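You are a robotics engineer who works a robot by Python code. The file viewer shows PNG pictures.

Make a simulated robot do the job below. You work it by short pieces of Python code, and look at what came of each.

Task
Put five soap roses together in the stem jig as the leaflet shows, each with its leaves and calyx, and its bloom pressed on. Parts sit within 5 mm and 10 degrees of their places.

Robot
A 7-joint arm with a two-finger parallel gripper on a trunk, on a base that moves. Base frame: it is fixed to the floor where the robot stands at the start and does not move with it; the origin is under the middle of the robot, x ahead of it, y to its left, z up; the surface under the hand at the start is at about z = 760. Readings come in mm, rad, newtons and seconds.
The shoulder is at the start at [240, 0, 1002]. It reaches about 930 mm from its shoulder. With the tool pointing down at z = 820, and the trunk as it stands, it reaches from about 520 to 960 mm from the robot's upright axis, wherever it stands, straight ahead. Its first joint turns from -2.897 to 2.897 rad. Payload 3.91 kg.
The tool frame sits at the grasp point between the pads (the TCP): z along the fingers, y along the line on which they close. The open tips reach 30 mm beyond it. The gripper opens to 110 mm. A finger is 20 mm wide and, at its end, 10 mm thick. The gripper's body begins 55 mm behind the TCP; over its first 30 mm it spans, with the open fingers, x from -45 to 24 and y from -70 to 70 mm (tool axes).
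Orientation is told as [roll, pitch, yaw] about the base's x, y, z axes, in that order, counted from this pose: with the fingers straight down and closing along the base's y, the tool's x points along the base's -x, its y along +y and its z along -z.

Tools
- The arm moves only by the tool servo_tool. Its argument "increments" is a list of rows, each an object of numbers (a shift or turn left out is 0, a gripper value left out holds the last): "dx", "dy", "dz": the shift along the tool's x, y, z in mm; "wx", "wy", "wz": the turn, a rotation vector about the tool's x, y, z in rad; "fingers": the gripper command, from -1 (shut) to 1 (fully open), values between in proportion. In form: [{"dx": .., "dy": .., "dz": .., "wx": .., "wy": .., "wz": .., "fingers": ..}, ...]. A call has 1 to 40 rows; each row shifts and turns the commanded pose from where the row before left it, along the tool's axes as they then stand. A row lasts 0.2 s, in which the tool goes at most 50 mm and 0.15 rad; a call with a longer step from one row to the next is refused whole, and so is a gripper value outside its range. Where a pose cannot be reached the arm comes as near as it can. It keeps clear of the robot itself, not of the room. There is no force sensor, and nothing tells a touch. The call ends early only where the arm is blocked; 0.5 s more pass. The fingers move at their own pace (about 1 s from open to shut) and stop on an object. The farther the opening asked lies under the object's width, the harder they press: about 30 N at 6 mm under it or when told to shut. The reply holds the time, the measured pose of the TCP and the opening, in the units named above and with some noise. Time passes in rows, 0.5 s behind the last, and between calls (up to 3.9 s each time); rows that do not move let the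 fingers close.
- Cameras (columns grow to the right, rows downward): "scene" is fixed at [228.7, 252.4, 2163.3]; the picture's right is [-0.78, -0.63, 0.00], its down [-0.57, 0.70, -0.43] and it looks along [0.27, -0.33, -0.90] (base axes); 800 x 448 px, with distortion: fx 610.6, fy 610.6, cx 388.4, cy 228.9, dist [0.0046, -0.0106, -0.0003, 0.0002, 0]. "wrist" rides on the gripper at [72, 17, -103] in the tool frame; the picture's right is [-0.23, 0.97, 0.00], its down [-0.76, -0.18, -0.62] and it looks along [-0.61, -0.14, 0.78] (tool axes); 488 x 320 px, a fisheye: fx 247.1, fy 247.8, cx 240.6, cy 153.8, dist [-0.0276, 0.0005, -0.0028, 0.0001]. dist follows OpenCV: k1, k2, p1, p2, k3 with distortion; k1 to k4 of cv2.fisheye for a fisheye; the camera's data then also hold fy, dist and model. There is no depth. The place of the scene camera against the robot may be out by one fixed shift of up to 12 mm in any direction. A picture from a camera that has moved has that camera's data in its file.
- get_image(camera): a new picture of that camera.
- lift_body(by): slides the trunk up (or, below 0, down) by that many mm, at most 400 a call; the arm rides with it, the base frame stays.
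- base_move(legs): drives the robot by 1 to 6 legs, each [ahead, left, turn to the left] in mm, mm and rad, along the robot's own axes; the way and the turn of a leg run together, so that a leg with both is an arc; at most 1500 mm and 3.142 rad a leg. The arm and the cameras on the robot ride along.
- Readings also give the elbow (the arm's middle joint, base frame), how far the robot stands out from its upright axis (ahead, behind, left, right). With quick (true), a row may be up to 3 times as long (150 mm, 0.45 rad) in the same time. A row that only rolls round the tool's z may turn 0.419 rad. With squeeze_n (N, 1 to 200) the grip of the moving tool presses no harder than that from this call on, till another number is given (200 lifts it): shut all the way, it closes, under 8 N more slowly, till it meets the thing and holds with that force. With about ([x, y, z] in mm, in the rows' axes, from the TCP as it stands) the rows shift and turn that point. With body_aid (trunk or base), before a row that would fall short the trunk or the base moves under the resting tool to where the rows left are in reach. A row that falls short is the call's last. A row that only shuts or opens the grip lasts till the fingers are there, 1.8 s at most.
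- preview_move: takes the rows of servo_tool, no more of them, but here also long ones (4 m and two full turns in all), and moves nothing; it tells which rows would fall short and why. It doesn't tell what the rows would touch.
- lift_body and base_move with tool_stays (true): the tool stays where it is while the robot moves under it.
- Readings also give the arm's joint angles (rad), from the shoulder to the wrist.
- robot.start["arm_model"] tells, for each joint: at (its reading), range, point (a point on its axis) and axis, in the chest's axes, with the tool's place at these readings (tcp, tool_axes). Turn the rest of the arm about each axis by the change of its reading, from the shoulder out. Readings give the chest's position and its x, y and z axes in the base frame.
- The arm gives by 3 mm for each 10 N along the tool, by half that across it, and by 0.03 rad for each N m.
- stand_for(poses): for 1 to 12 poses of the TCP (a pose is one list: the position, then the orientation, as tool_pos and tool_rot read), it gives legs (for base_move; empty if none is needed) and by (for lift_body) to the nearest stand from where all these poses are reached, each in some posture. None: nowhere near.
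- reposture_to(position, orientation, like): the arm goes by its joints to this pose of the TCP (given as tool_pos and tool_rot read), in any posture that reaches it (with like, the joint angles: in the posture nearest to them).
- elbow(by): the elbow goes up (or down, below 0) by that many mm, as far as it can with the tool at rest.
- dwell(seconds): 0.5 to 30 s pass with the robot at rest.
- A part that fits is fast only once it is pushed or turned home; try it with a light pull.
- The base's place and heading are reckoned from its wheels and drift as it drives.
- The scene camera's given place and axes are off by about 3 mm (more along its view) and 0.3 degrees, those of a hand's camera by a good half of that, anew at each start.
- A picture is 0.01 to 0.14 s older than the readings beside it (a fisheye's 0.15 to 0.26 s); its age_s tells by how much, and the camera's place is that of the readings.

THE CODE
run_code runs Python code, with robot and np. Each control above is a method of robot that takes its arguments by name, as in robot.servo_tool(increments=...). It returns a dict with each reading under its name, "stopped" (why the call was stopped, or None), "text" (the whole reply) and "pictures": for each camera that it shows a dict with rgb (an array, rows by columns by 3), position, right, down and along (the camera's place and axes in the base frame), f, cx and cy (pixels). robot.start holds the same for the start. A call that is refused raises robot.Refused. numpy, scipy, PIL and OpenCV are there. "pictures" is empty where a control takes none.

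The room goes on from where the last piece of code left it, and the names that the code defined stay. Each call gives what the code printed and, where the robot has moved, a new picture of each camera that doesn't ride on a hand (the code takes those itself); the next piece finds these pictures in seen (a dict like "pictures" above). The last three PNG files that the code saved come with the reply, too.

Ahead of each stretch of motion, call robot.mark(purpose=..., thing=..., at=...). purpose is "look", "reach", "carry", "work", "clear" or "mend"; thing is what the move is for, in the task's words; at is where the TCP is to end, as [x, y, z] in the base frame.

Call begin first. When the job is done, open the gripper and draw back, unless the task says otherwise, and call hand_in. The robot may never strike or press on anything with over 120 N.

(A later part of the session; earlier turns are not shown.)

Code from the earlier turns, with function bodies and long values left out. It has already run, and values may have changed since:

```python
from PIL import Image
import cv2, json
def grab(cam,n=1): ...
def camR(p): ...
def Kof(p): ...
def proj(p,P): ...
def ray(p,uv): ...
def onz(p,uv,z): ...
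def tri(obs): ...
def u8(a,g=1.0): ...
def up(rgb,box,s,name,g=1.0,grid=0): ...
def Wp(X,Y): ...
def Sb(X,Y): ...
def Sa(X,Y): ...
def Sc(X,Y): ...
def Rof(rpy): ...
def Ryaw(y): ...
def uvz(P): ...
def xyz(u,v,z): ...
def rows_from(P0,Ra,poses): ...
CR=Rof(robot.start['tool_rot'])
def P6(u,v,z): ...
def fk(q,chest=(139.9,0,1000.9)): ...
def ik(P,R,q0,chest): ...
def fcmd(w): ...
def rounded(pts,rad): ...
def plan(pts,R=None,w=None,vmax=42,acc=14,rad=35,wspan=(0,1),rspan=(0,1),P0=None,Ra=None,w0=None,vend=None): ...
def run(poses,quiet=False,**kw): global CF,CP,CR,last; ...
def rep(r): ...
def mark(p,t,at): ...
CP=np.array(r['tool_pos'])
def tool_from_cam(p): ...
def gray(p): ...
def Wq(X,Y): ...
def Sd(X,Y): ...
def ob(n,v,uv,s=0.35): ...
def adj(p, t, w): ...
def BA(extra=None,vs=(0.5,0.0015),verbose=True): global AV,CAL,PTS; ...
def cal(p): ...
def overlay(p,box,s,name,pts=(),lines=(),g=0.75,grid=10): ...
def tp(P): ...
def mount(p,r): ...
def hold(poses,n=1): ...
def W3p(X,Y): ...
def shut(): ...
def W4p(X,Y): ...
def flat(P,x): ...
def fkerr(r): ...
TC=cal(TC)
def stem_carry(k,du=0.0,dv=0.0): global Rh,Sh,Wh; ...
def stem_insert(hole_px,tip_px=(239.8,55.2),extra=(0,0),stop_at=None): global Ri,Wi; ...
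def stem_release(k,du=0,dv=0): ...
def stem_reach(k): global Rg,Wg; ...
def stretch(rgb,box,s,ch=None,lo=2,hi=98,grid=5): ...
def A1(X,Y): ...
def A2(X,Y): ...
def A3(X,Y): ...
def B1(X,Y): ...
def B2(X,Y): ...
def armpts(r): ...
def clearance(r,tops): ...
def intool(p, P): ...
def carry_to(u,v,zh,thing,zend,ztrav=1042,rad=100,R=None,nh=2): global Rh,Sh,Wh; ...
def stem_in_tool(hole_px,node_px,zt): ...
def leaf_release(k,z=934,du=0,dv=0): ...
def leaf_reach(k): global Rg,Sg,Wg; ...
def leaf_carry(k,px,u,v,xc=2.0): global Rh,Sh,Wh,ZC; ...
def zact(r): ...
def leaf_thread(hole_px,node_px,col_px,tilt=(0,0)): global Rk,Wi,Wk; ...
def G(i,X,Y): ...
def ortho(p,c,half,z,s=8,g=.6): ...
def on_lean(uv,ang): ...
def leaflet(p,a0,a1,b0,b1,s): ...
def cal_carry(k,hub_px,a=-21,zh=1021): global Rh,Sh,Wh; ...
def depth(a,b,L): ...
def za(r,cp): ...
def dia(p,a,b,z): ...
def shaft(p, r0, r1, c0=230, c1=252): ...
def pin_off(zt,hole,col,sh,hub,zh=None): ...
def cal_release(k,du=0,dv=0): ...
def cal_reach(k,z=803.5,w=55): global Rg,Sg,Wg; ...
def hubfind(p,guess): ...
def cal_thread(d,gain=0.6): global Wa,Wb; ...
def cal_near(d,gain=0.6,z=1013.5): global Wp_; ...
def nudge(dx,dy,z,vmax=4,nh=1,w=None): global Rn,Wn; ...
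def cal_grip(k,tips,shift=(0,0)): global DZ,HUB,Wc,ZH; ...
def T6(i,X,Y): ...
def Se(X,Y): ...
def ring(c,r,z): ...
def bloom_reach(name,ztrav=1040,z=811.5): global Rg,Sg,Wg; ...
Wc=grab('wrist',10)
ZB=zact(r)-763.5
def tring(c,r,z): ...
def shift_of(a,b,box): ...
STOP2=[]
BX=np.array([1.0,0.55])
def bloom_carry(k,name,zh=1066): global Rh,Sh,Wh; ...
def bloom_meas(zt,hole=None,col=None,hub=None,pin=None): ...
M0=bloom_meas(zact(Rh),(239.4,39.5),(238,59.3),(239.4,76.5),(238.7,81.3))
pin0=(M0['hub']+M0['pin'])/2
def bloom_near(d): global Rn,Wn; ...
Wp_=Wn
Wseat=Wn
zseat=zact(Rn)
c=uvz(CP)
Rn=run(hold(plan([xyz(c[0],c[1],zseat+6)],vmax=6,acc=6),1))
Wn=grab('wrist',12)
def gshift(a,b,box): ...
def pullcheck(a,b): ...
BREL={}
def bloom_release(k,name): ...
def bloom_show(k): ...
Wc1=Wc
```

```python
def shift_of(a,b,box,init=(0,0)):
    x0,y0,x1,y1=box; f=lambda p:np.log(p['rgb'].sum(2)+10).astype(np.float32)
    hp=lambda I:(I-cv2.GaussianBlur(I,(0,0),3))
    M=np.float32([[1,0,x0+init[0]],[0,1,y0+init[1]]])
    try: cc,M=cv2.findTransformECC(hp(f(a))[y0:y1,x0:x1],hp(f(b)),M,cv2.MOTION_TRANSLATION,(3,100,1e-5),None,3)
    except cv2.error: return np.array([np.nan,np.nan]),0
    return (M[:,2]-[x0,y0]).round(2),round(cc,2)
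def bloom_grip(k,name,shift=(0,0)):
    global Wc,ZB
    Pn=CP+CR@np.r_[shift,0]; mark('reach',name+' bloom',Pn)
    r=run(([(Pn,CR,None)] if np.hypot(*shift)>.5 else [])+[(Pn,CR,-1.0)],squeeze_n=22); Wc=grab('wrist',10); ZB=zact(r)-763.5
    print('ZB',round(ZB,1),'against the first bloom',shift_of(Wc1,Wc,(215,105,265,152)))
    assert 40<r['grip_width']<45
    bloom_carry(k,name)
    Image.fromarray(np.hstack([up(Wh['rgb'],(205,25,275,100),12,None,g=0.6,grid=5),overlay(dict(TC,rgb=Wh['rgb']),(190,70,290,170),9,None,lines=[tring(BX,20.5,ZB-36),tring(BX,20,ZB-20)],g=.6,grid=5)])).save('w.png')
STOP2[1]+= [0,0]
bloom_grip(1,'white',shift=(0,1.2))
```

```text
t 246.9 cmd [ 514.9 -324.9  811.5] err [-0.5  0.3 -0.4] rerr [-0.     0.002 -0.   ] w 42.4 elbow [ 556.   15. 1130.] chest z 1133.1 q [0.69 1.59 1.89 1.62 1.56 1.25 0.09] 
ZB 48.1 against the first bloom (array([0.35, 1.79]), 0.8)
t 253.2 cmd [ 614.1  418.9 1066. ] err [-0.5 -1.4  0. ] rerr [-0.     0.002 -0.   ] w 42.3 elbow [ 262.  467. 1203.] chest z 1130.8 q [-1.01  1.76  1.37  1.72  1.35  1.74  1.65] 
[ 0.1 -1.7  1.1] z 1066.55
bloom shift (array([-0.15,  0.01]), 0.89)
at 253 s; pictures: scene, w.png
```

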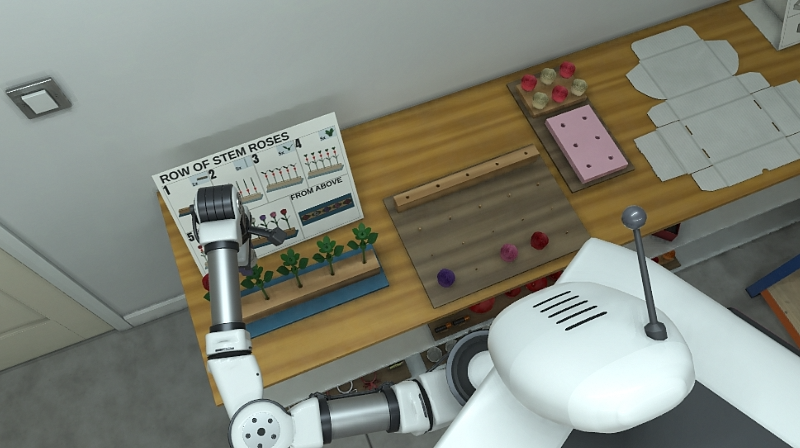

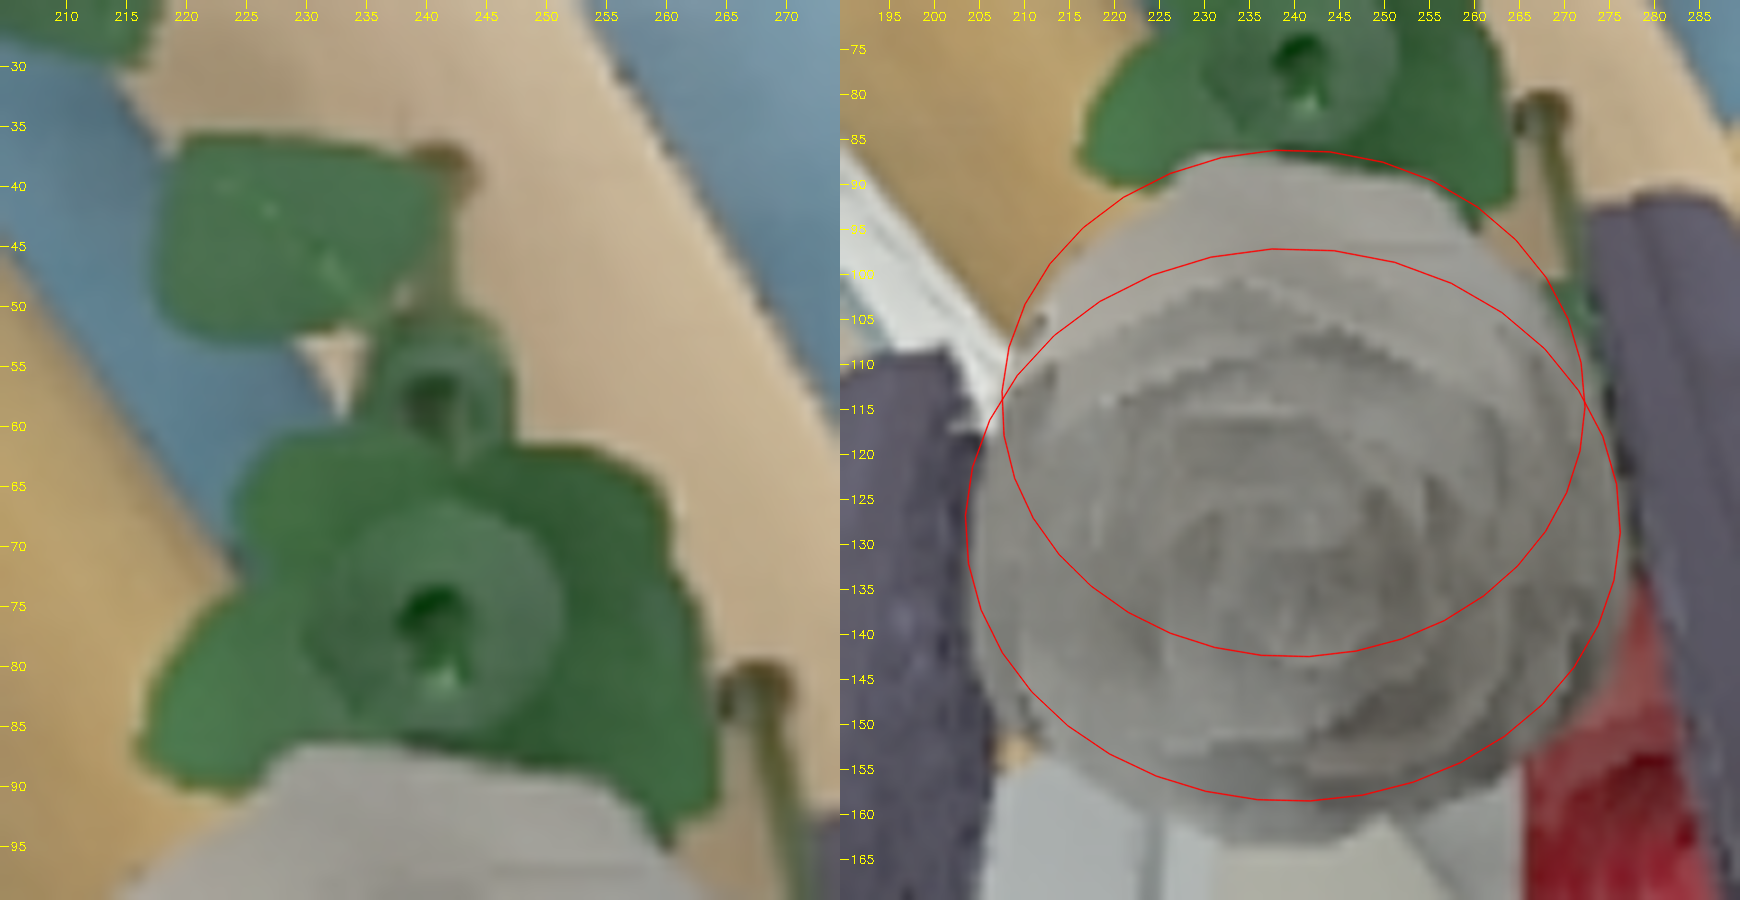

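```python
Ms=bloom_meas(zseat,(239.4,46.7),(238.5,75)); B1X=pin0+.7*(Ms['col']-M0['col'])+.3*(Ms['hole']-M0['hole']); print('first bloom axis',B1X)
B1X=(B1X+np.array([1.0,.55]))/2
def bloom_axis():
    s=(shift_of(Wc1,Wh,(215,105,265,152))[0]); z=ZB-34; z1=48.25-34
    p1=np.array([240.,128]); return B1X+(onz(TC,p1+s,z)-onz(TC,p1,z1))[:2]*[1,.5],s
BX,s=bloom_axis(); print(BX,s)
M0=bloom_meas(zact(Rh),(241.2,39.7),(240.8,58.7),(240.8,76.2),(241.3,81.2))
pin0=(M0['hub']+M0['pin'])/2; d=pin0-BX; print(d)
def bloom_near(d):
    global Wn,Rn
    P=CP+CR@np.r_[d,0]; P[2]=979+ZB; M=P.copy(); M[2]=CP[2]-12
    Rn=run(hold(plan([M,P],vmax=12,acc=6,vend=4,rad=4),1)); print('fk',fkerr(Rn),'z',round(zact(Rn),1)); Wn=grab('wrist',14)
    Image.fromarray(np.hstack([up(p['rgb'],(205,25,275,100),12,None,g=0.6,grid=5) for p in (Wh,Wn)])).save('w.png')
bloom_near(d*.8)
```

```text
{'hole': [3.1, 0.1], 'col': [2.6, -0.4]}
first bloom axis [2.231616   0.75698676]
[0.42111803 0.58571473] [0.25 1.91]
{'hole': [0.6, 1.9], 'col': [1.4, 1.4], 'hub': [1.2, 1.3], 'pin': [0.1, 1.5]}
[0.24695086 0.7950797 ]
t 254.7 cmd [ 613.4  418.9 1027.1] err [-0.1 -1.7  0.1] rerr [-0.     0.002 -0.   ] w 42.3 elbow [ 259.  469. 1185.] chest z 1130.8 q [-1.03  1.71  1.42  1.76  1.41  1.69  1.64] 
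fk [-0.  -2.   0.5] z 1027.4
at 255 s; pictures: scene, w.png
```

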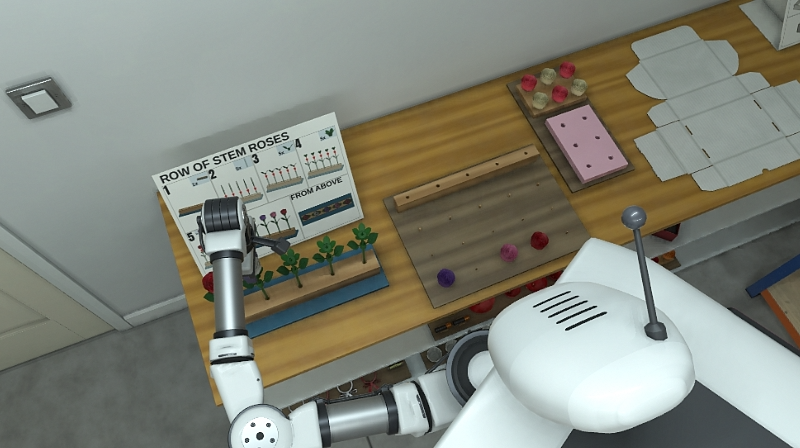

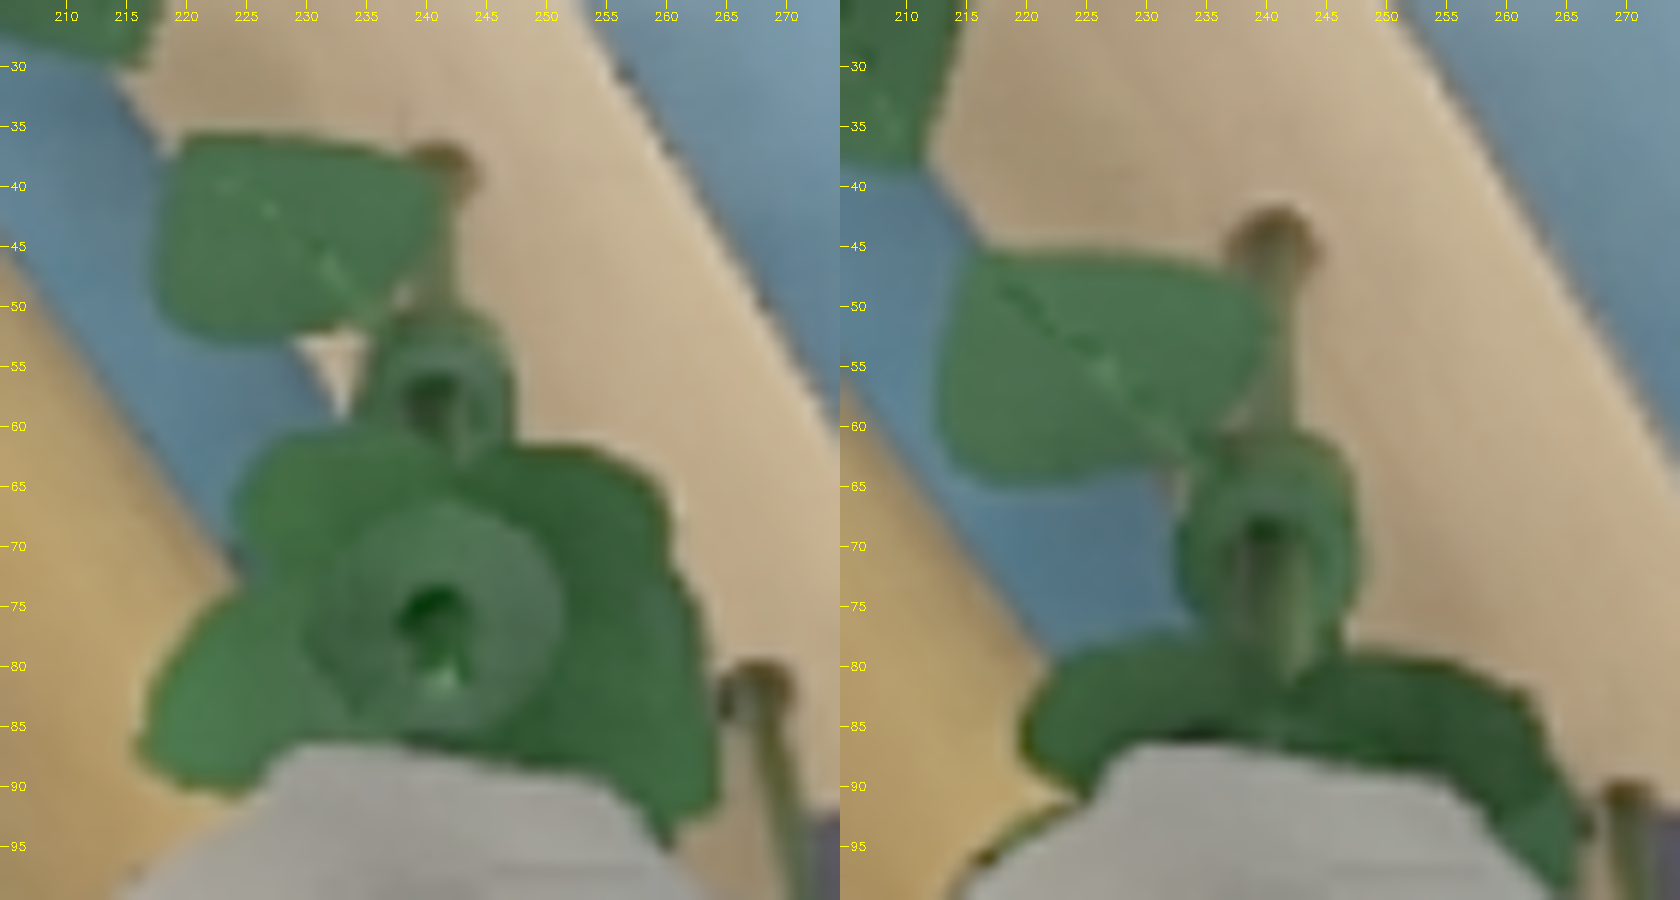

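```python
def bloom_press(name,hole,col,gain=0.6):
    global Wseat,zseat,Wn,Rn
    M1=bloom_meas(zact(Rn),hole,col); d=pin0+.7*(M1['col']-M0['col'])+.3*(M1['hole']-M0['hole'])-BX; print('d',d.round(2))
    if np.hypot(*d)>2.2: print('too far'); return
    mark('work',name+' bloom',xyz(*uvz(CP)[:2],965+ZB))
    nudge(d[0]*gain,d[1]*gain,968+ZB,vmax=4,nh=0); b=zact(Rn)-ZB; print('bottom',round(b,1),shift_of(Wc,Wn,(215,105,265,152)))
    Wa=Wn
    if b<971.5:
        nudge(0,0,956.5+ZB,vmax=4,nh=1); zseat=zact(Rn); Wseat=Wn; print('seat',round(zseat-ZB,1),shift_of(Wc,Wn,(215,105,265,152)))
        Wa=Wn
        if zseat-ZB<966.8:
            c=uvz(CP); Rn=run(hold(plan([xyz(c[0],c[1],zseat+7.5)],vmax=7,acc=7),1)); Wn=grab('wrist',12); print('lifted',round(zact(Rn)-zseat,1)); pullcheck(Wseat,Wn)
    Image.fromarray(np.hstack([up(p['rgb'],(200,30,280,110),10,None,g=0.6,grid=5) for p in (Wa,Wn)])).save('w.png')
bloom_press('white',(240.5,45.2),(240,70.9))
```

```text
{'hole': [1.5, 1.1], 'col': [1.2, 0.6]}
d [ 0.36 -0.04]
t 255.9 cmd [ 613.4  418.7 1016.1] err [-0.4  0.1 -1.3] rerr [ 0.002  0.004 -0.001] w 42.3 elbow [ 258.  469. 1176.] chest z 1130.8 q [-1.03  1.69  1.44  1.77  1.43  1.67  1.64] 
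fk [-1.5 -1.  -0.9] z 1015.0
bottom 966.9 (array([-0.12,  0.02]), 0.92)
t 257.2 cmd [ 613.4  418.7 1004.6] err [ 0.1 -1.3  9.7] rerr [ 0.006  0.    -0.001] w 42.3 elbow [ 256.  470. 1179.] chest z 1131.5 q [-1.03  1.69  1.45  1.77  1.43  1.67  1.64] 
fk [-2.4 -0.4  7.8] z 1013.4
seat 965.2 (array([-0.18,  0.23]), 0.91)
t 258.2 cmd [ 613.4  418.7 1020.8] err [-1.3  0.5 -1.6] rerr [-0.002  0.002  0.001] w 42.3 elbow [ 257.  471. 1181.] chest z 1130.2 q [-1.03  1.7   1.44  1.76  1.42  1.68  1.64] 
lifted 6.2
leaf (array([ 0.25, -0.05]), 1.0) collar (array([ 0.18, -0.01]), 0.96) sepal (array([-0.05, -0.02]), 1.0) jig hole (array([-0.09, -0.77]), 0.99)
at 258 s; pictures: scene, w.png
```

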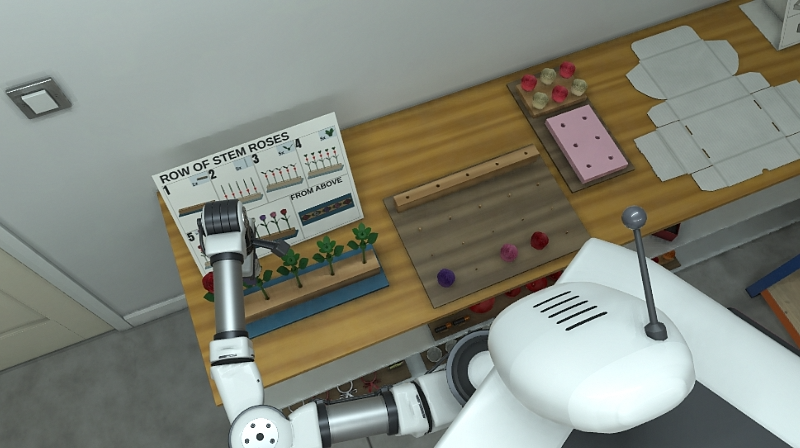

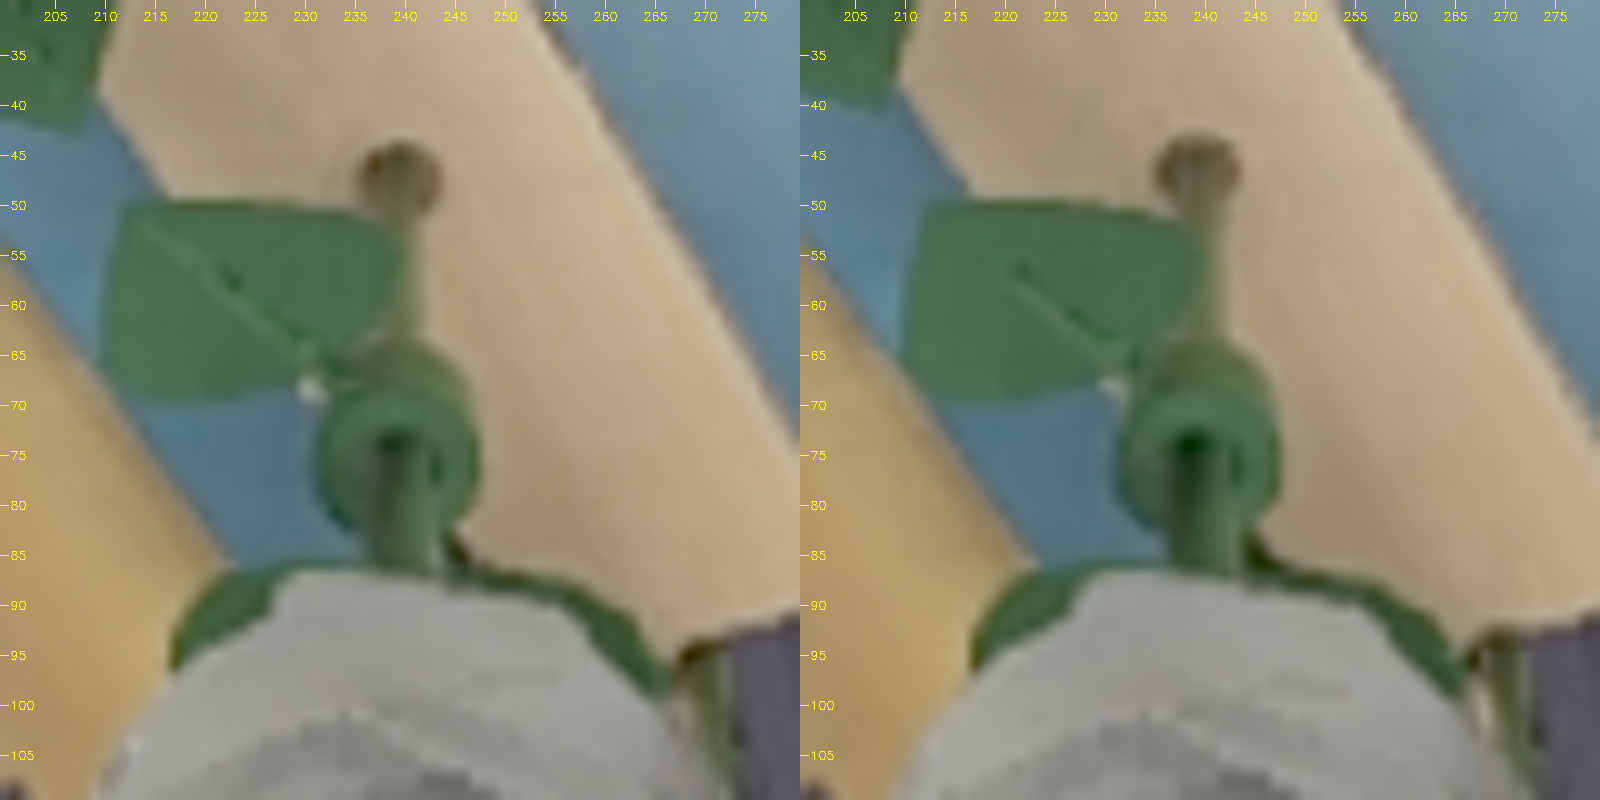

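```python
bloom_release(1,'white'); bloom_reach('purple',ztrav=1064); bloom_show(1)
print(shift_of(Wc1,Wg,(215,105,265,152)))
```

```text
t 259.1 cmd [ 613.4  418.7 1010.8] err [-0.9 -0.6  3.9] rerr [ 0.002 -0.001 -0.   ] w 42.3 elbow [ 254.  469. 1180.] chest z 1130.5 q [-1.03  1.69  1.45  1.77  1.43  1.67  1.64] 
set down at 0.3
t 259.9 cmd [ 613.4  418.7 1012.6] err [-1.6 -1.8 -1.6] rerr [ 0.002 -0.001 -0.   ] w 60.3 elbow [ 254.  473. 1178.] chest z 1130.2 q [-1.03  1.69  1.45  1.77  1.43  1.67  1.64] 
t 264.3 cmd [511.3  12.5 811.5] err [0.4 0.4 1.3] rerr [ 0.001  0.002 -0.   ] w 60.3 elbow [ 487.  347. 1151.] chest z 1130.0 q [-0.28  1.66  1.98  2.37  1.81  1.22  0.29] 
[-1.3  0.6 -0.5] [260. 223. 196. 171. 147.]
(array([nan, nan]), 0)
at 264 s; pictures: scene, w.png
```

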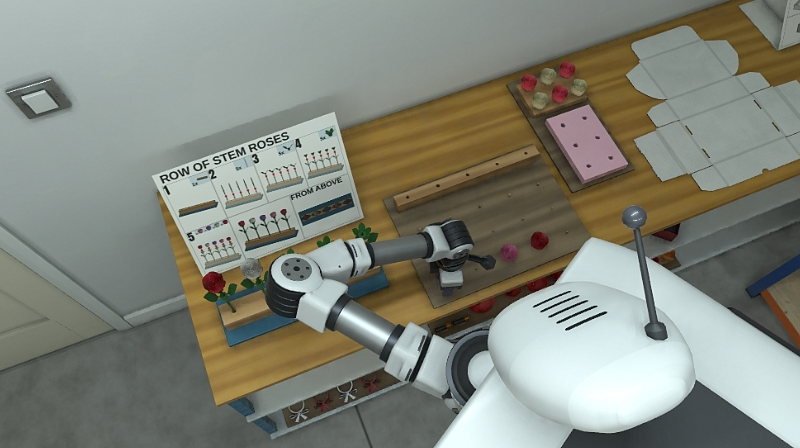

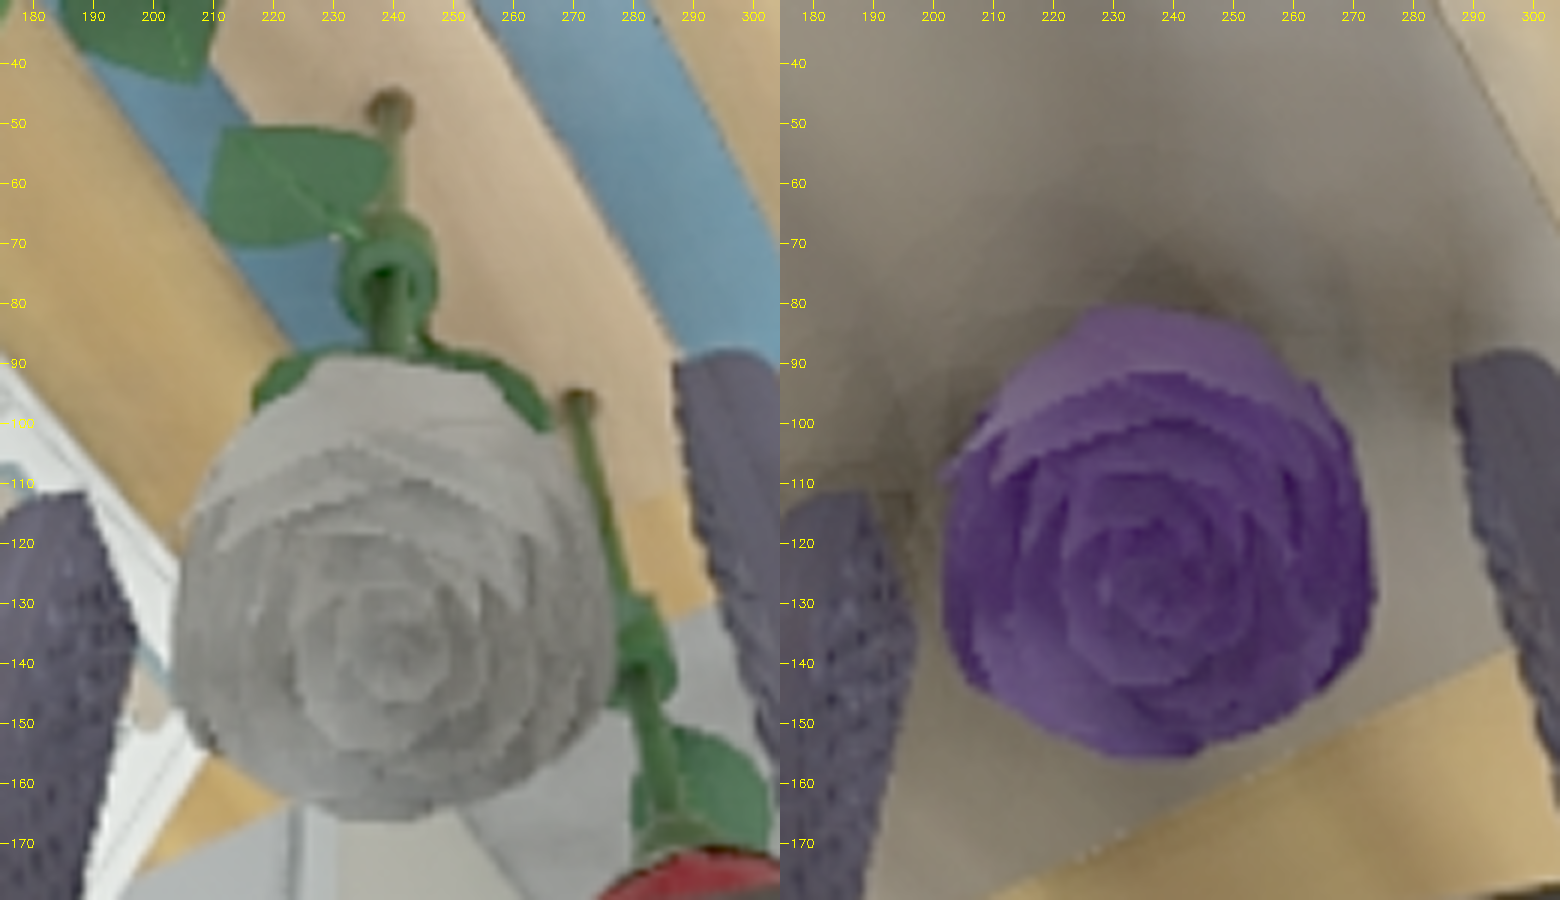

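```python
print(shift_of(Wc1,Wg,(215,105,265,152),init=(-2.5,-5.3)))
bloom_grip(2,'purple',shift=(2.6,-0.7))
print(bloom_axis())
```

```text
(array([-2.39, -5.82]), 0.79)
t 266.4 cmd [511.2   9.8 811.5] err [-0.5  0.   0.8] rerr [ 0.001  0.002 -0.   ] w 42.1 elbow [ 489.  345. 1148.] chest z 1130.0 q [-0.28  1.66  1.98  2.36  1.81  1.22  0.28] 
ZB 48.0 against the first bloom (array([0.66, 1.5 ]), 0.86)
t 270.9 cmd [ 613.4  338.6 1066. ] err [-0.7 -1.9  1.9] rerr [ 0.001  0.002 -0.   ] w 42.1 elbow [ 278.  462. 1211.] chest z 1132.9 q [-0.97  1.77  1.35  1.88  1.31  1.72  1.43] 
[-1.2  0.1  1.6] z 1067.75
bloom shift (array([-0.1 ,  0.03]), 0.75)
(array([0.70724522, 0.69545845]), array([0.51, 1.52]))
at 271 s; pictures: scene, w.png
```

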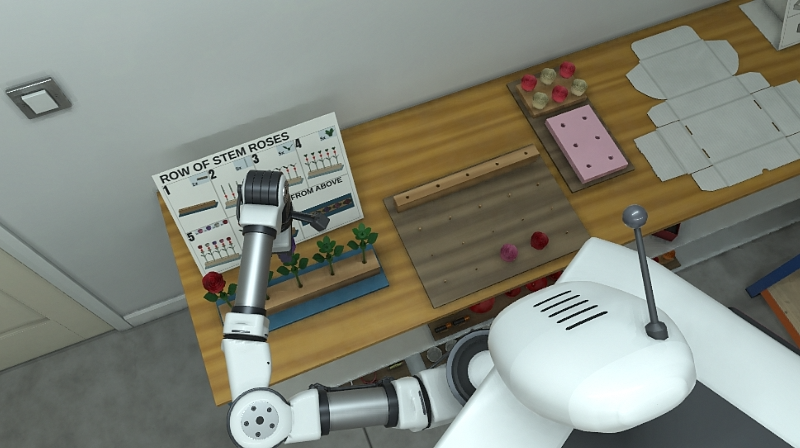

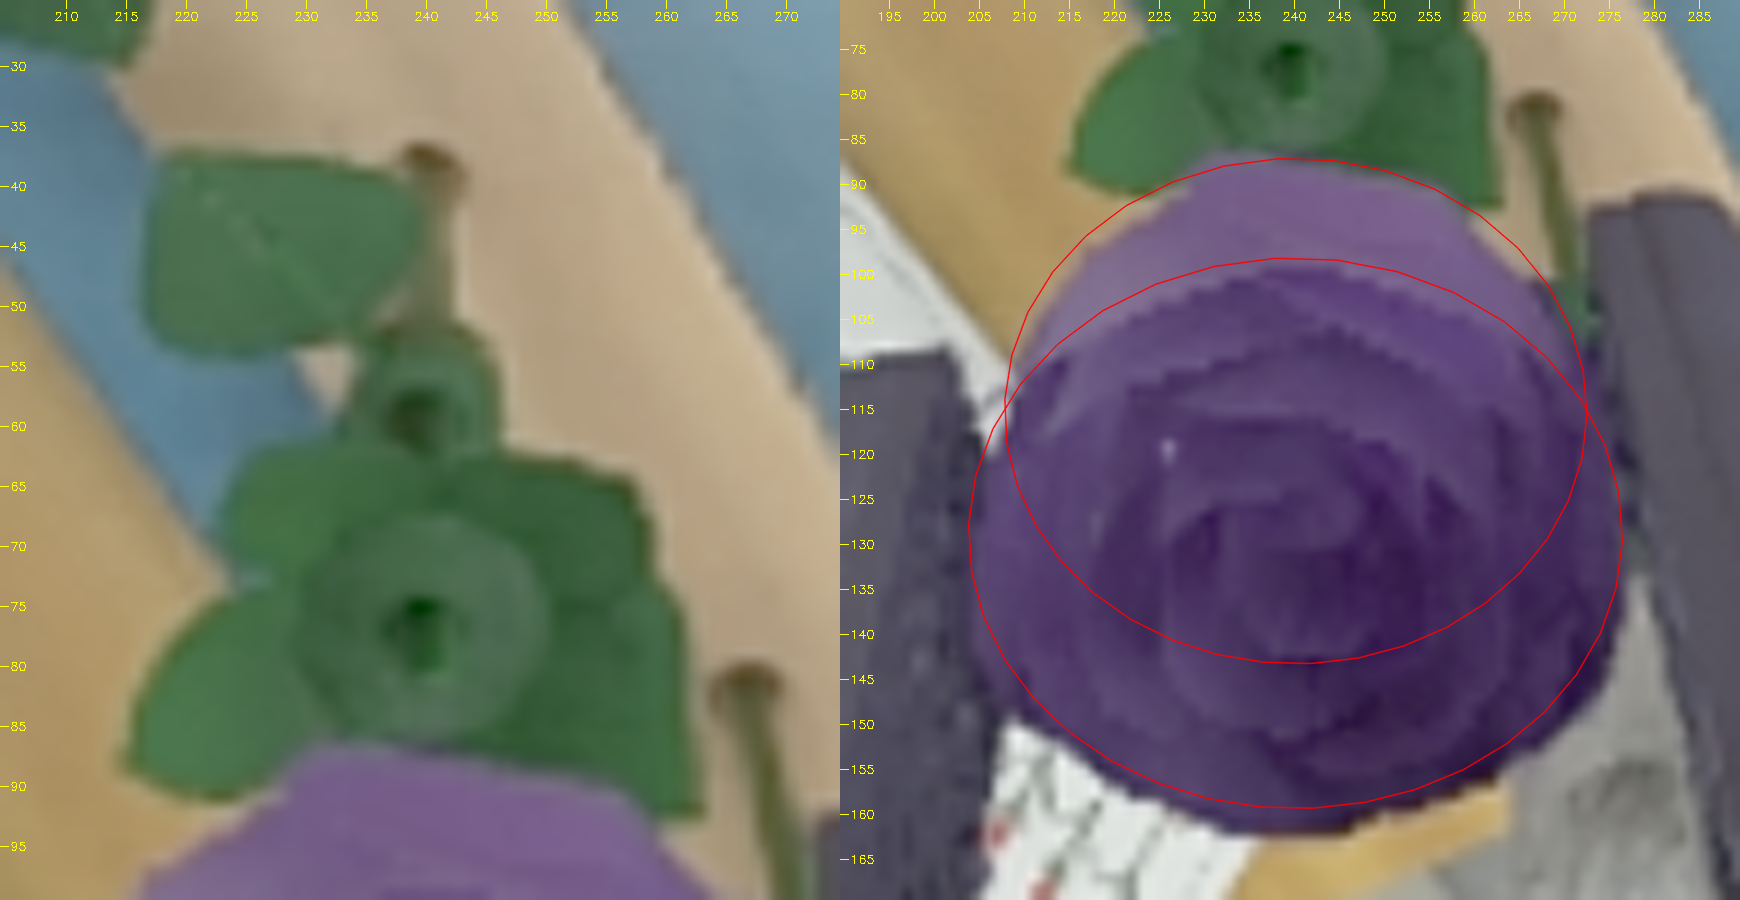

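```python
BX,s=bloom_axis()
M0=bloom_meas(zact(Rh),(240.2,39.7),(239.5,59.7),(239.6,77),(239.8,81.6))
pin0=(M0['hub']+M0['pin'])/2; d=pin0-BX; print(d)
bloom_near(d*.8)
```

```text
{'hole': [0.7, 0.5], 'col': [0.2, -0.3], 'hub': [0.3, 0.0], 'pin': [-0.4, 0.1]}
[-0.77043775 -0.6581202 ]
t 272.4 cmd [ 614.1  339.  1027. ] err [-0.8 -1.2 -0.4] rerr [ 0.001  0.002 -0.   ] w 42.1 elbow [ 279.  464. 1190.] chest z 1132.9 q [-0.97  1.72  1.41  1.92  1.38  1.67  1.42] 
fk [-1.1 -0.2  0.7] z 1027.1
at 272 s; pictures: scene, w.png
```

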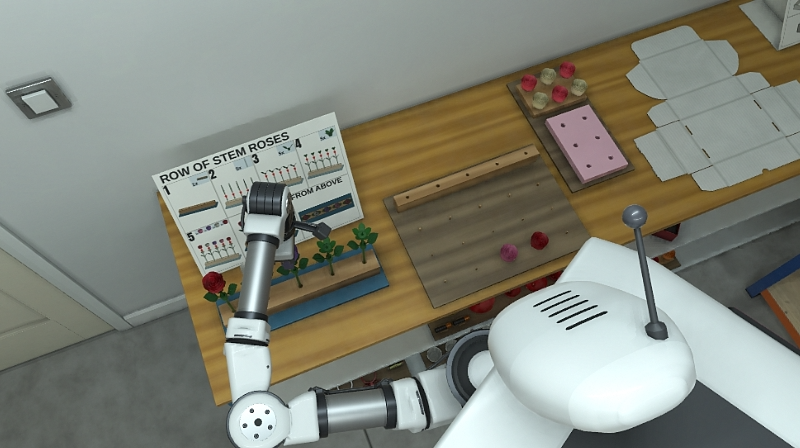

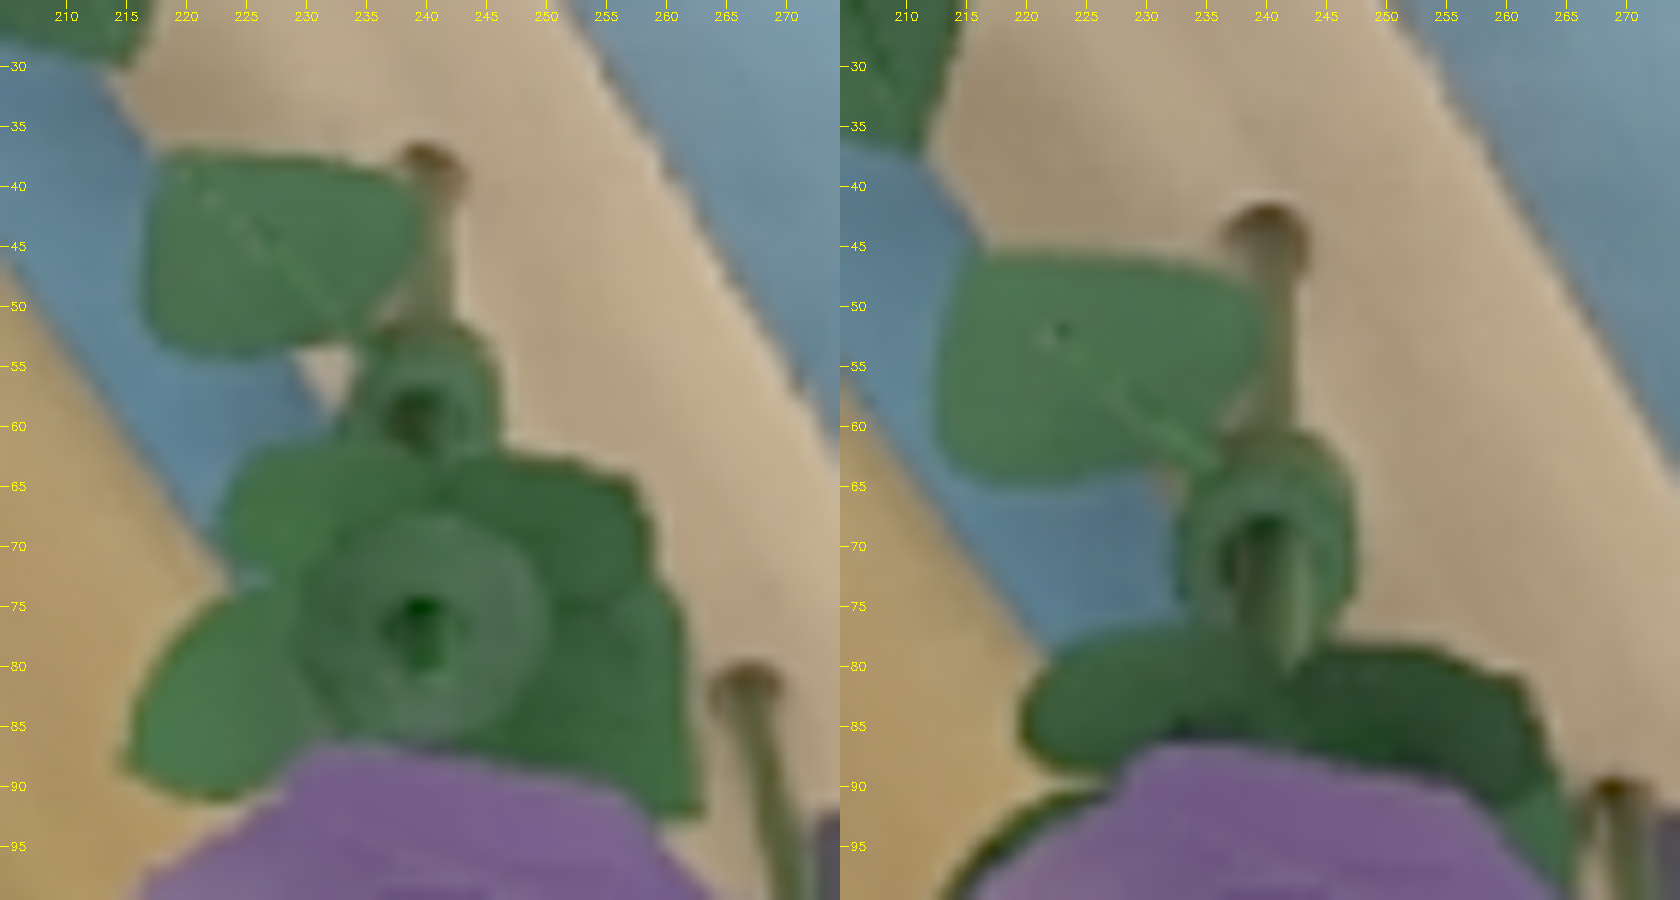

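```python
bloom_press('purple',(240.0,44.8),(239.9,70.7))
```

```text
{'hole': [2.3, 0.6], 'col': [1.5, 0.5]}
d [ 0.55 -0.04]
t 273.5 cmd [ 614.   338.7 1016. ] err [0.2 0.3 0.2] rerr [ 0.001  0.002 -0.   ] w 42.1 elbow [ 281.  469. 1184.] chest z 1132.9 q [-0.97  1.7   1.43  1.92  1.4   1.66  1.42] 
fk [-0.2  0.9  0.6] z 1016.4
bottom 968.4 (array([-0.1 ,  0.04]), 0.77)
t 274.8 cmd [ 614.   338.7 1004.5] err [-1.7 -0.8  9.9] rerr [ 0.    -0.003 -0.001] w 42.1 elbow [ 276.  467. 1183.] chest z 1133.2 q [-0.98  1.7   1.44  1.93  1.4   1.65  1.42] 
fk [-2.6 -1.   9. ] z 1014.0
seat 966.0 (array([-0.18,  0.22]), 0.77)
t 276.0 cmd [ 614.   338.7 1021.4] err [-0.4 -0.3  1.1] rerr [-0.002  0.001 -0.002] w 41.8 elbow [ 274.  469. 1188.] chest z 1132.1 q [-0.98  1.71  1.42  1.92  1.38  1.66  1.42] 
lifted 8.3
leaf (array([-0.44, -0.65]), 0.99) collar (array([-0.64,  0.01]), 0.98) sepal (array([-0.23, -0.08]), 0.99) jig hole (array([-0.79, -1.13]), 0.99)
at 276 s; pictures: scene, w.png
```

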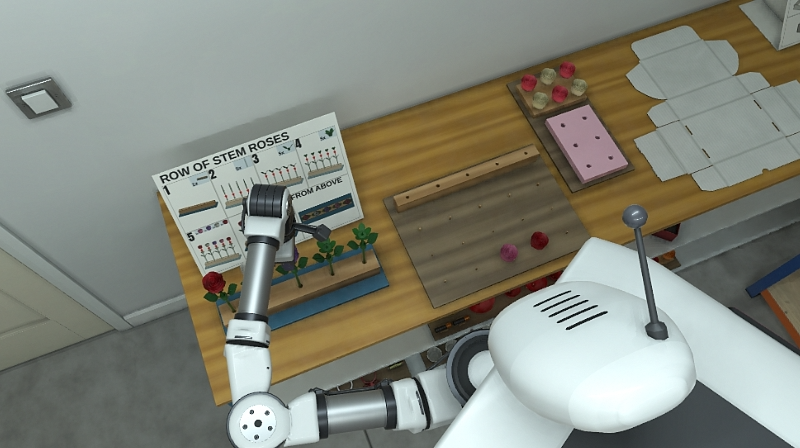

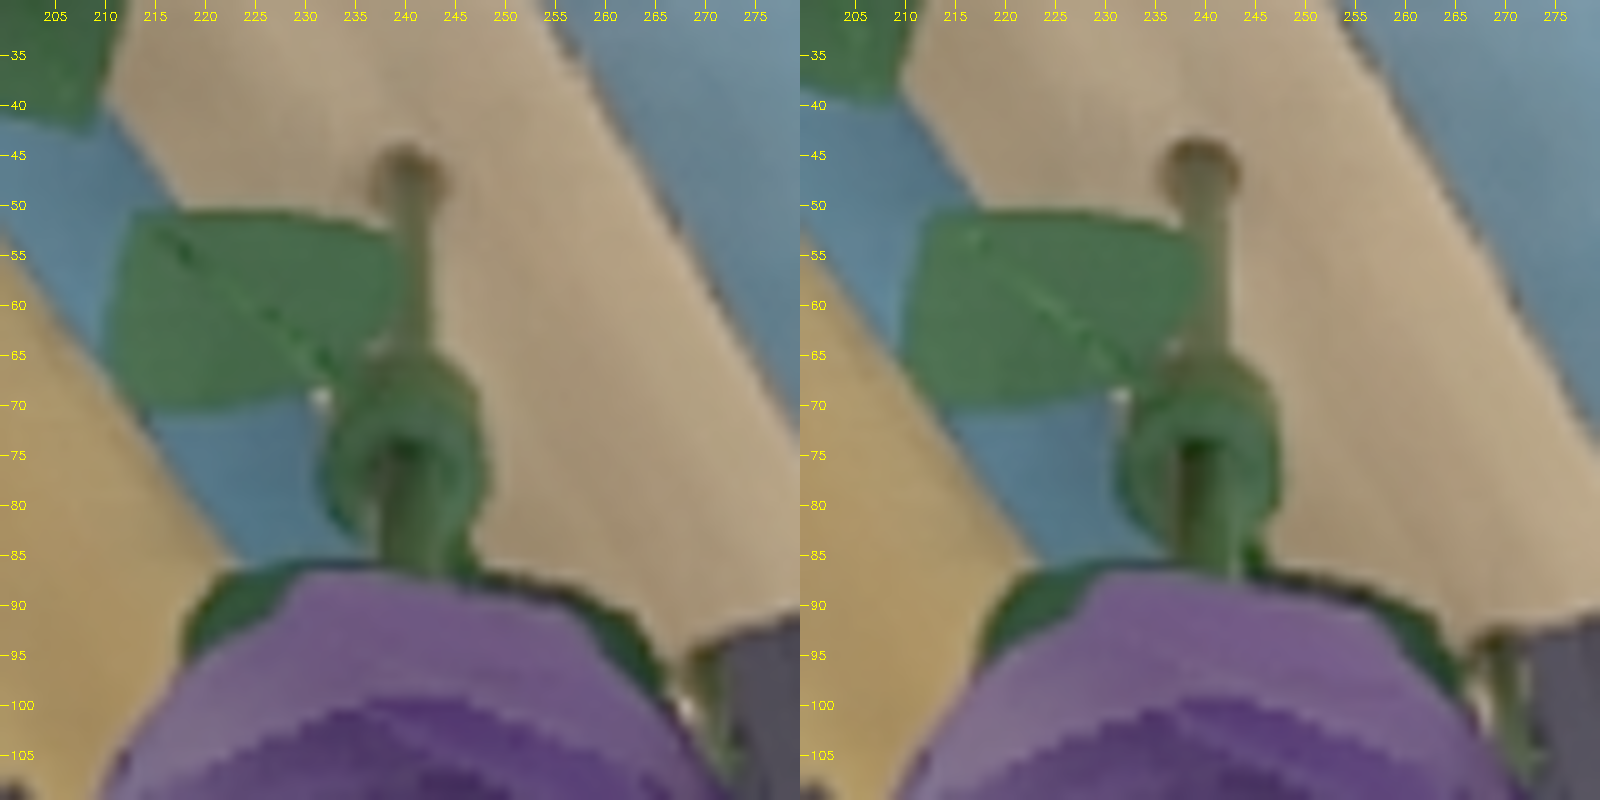

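```python
bloom_release(2,'purple'); bloom_reach('pink',ztrav=1064); bloom_show(2)
```

```text
t 276.7 cmd [ 614.   338.7 1011.4] err [-1.4  0.6  3.2] rerr [-0.     0.    -0.002] w 41.8 elbow [ 279.  470. 1186.] chest z 1132.4 q [-0.98  1.7   1.44  1.93  1.4   1.65  1.42] 
set down at 0.4
t 277.4 cmd [ 614.   338.7 1013.2] err [-0.2  0.4  0.4] rerr [ 0.001  0.002 -0.002] w 59.9 elbow [ 274.  467. 1184.] chest z 1132.0 q [-0.98  1.7   1.44  1.93  1.4   1.65  1.42] 
t 282.6 cmd [ 513.5 -156.6  811.5] err [-0.3  0.7  0. ] rerr [-0.     0.    -0.002] w 59.9 elbow [ 568.  178. 1137.] chest z 1131.2 q [0.23 1.63 1.92 2.09 1.7  1.24 0.06] 
[1.  1.4 1. ] [361. 293. 231. 185. 161.]
at 283 s; pictures: scene, w.png
```

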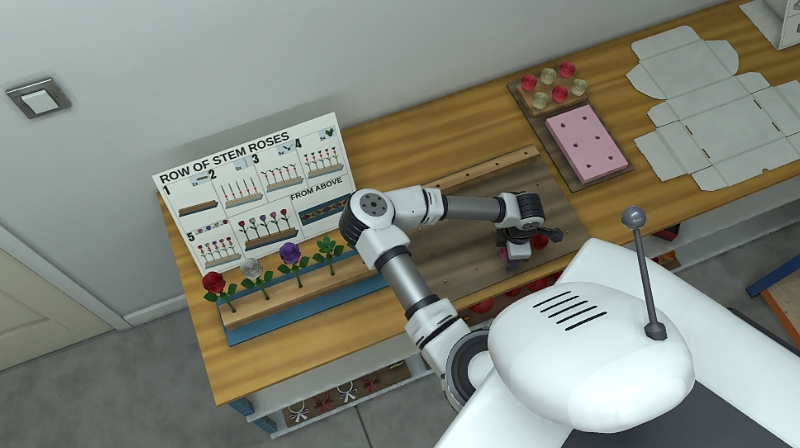

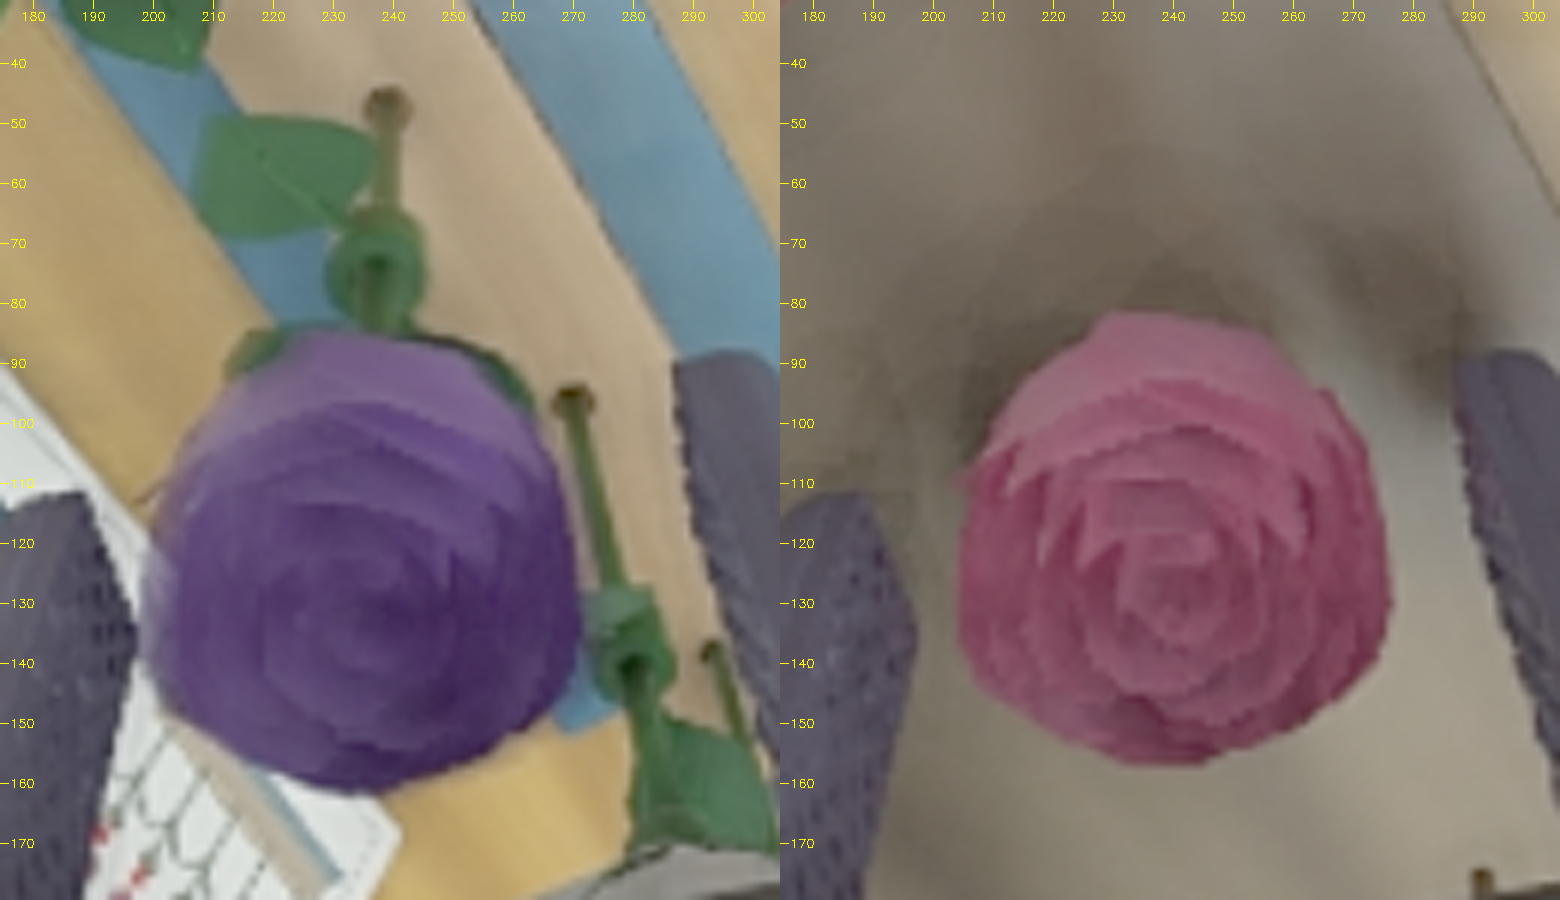

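```python
print(shift_of(Wc1,Wg,(215,105,265,152),init=(0,-4.5)))
bloom_grip(3,'pink',shift=(1.9,0.4))
```

```text
(array([ 0.16, -4.55]), 0.82)
t 284.9 cmd [ 512.6 -158.3  811.5] err [-1.7 -0.8 -0.9] rerr [-0.     0.    -0.002] w 42.2 elbow [ 569.  177. 1139.] chest z 1131.2 q [0.24 1.62 1.92 2.09 1.7  1.24 0.05] 
ZB 47.8 against the first bloom (array([nan, nan]), 0)
t 289.8 cmd [ 613.3  258.5 1066. ] err [-2.4  1.9  1. ] rerr [-0.     0.    -0.002] w 42.2 elbow [ 309.  457. 1213.] chest z 1131.1 q [-0.87  1.77  1.32  2.    1.28  1.71  1.22] 
[-2.9  1.6 -1.3] z 1065.85
bloom shift (array([-0.13,  0.08]), 0.91)
at 290 s; pictures: scene, w.png
```

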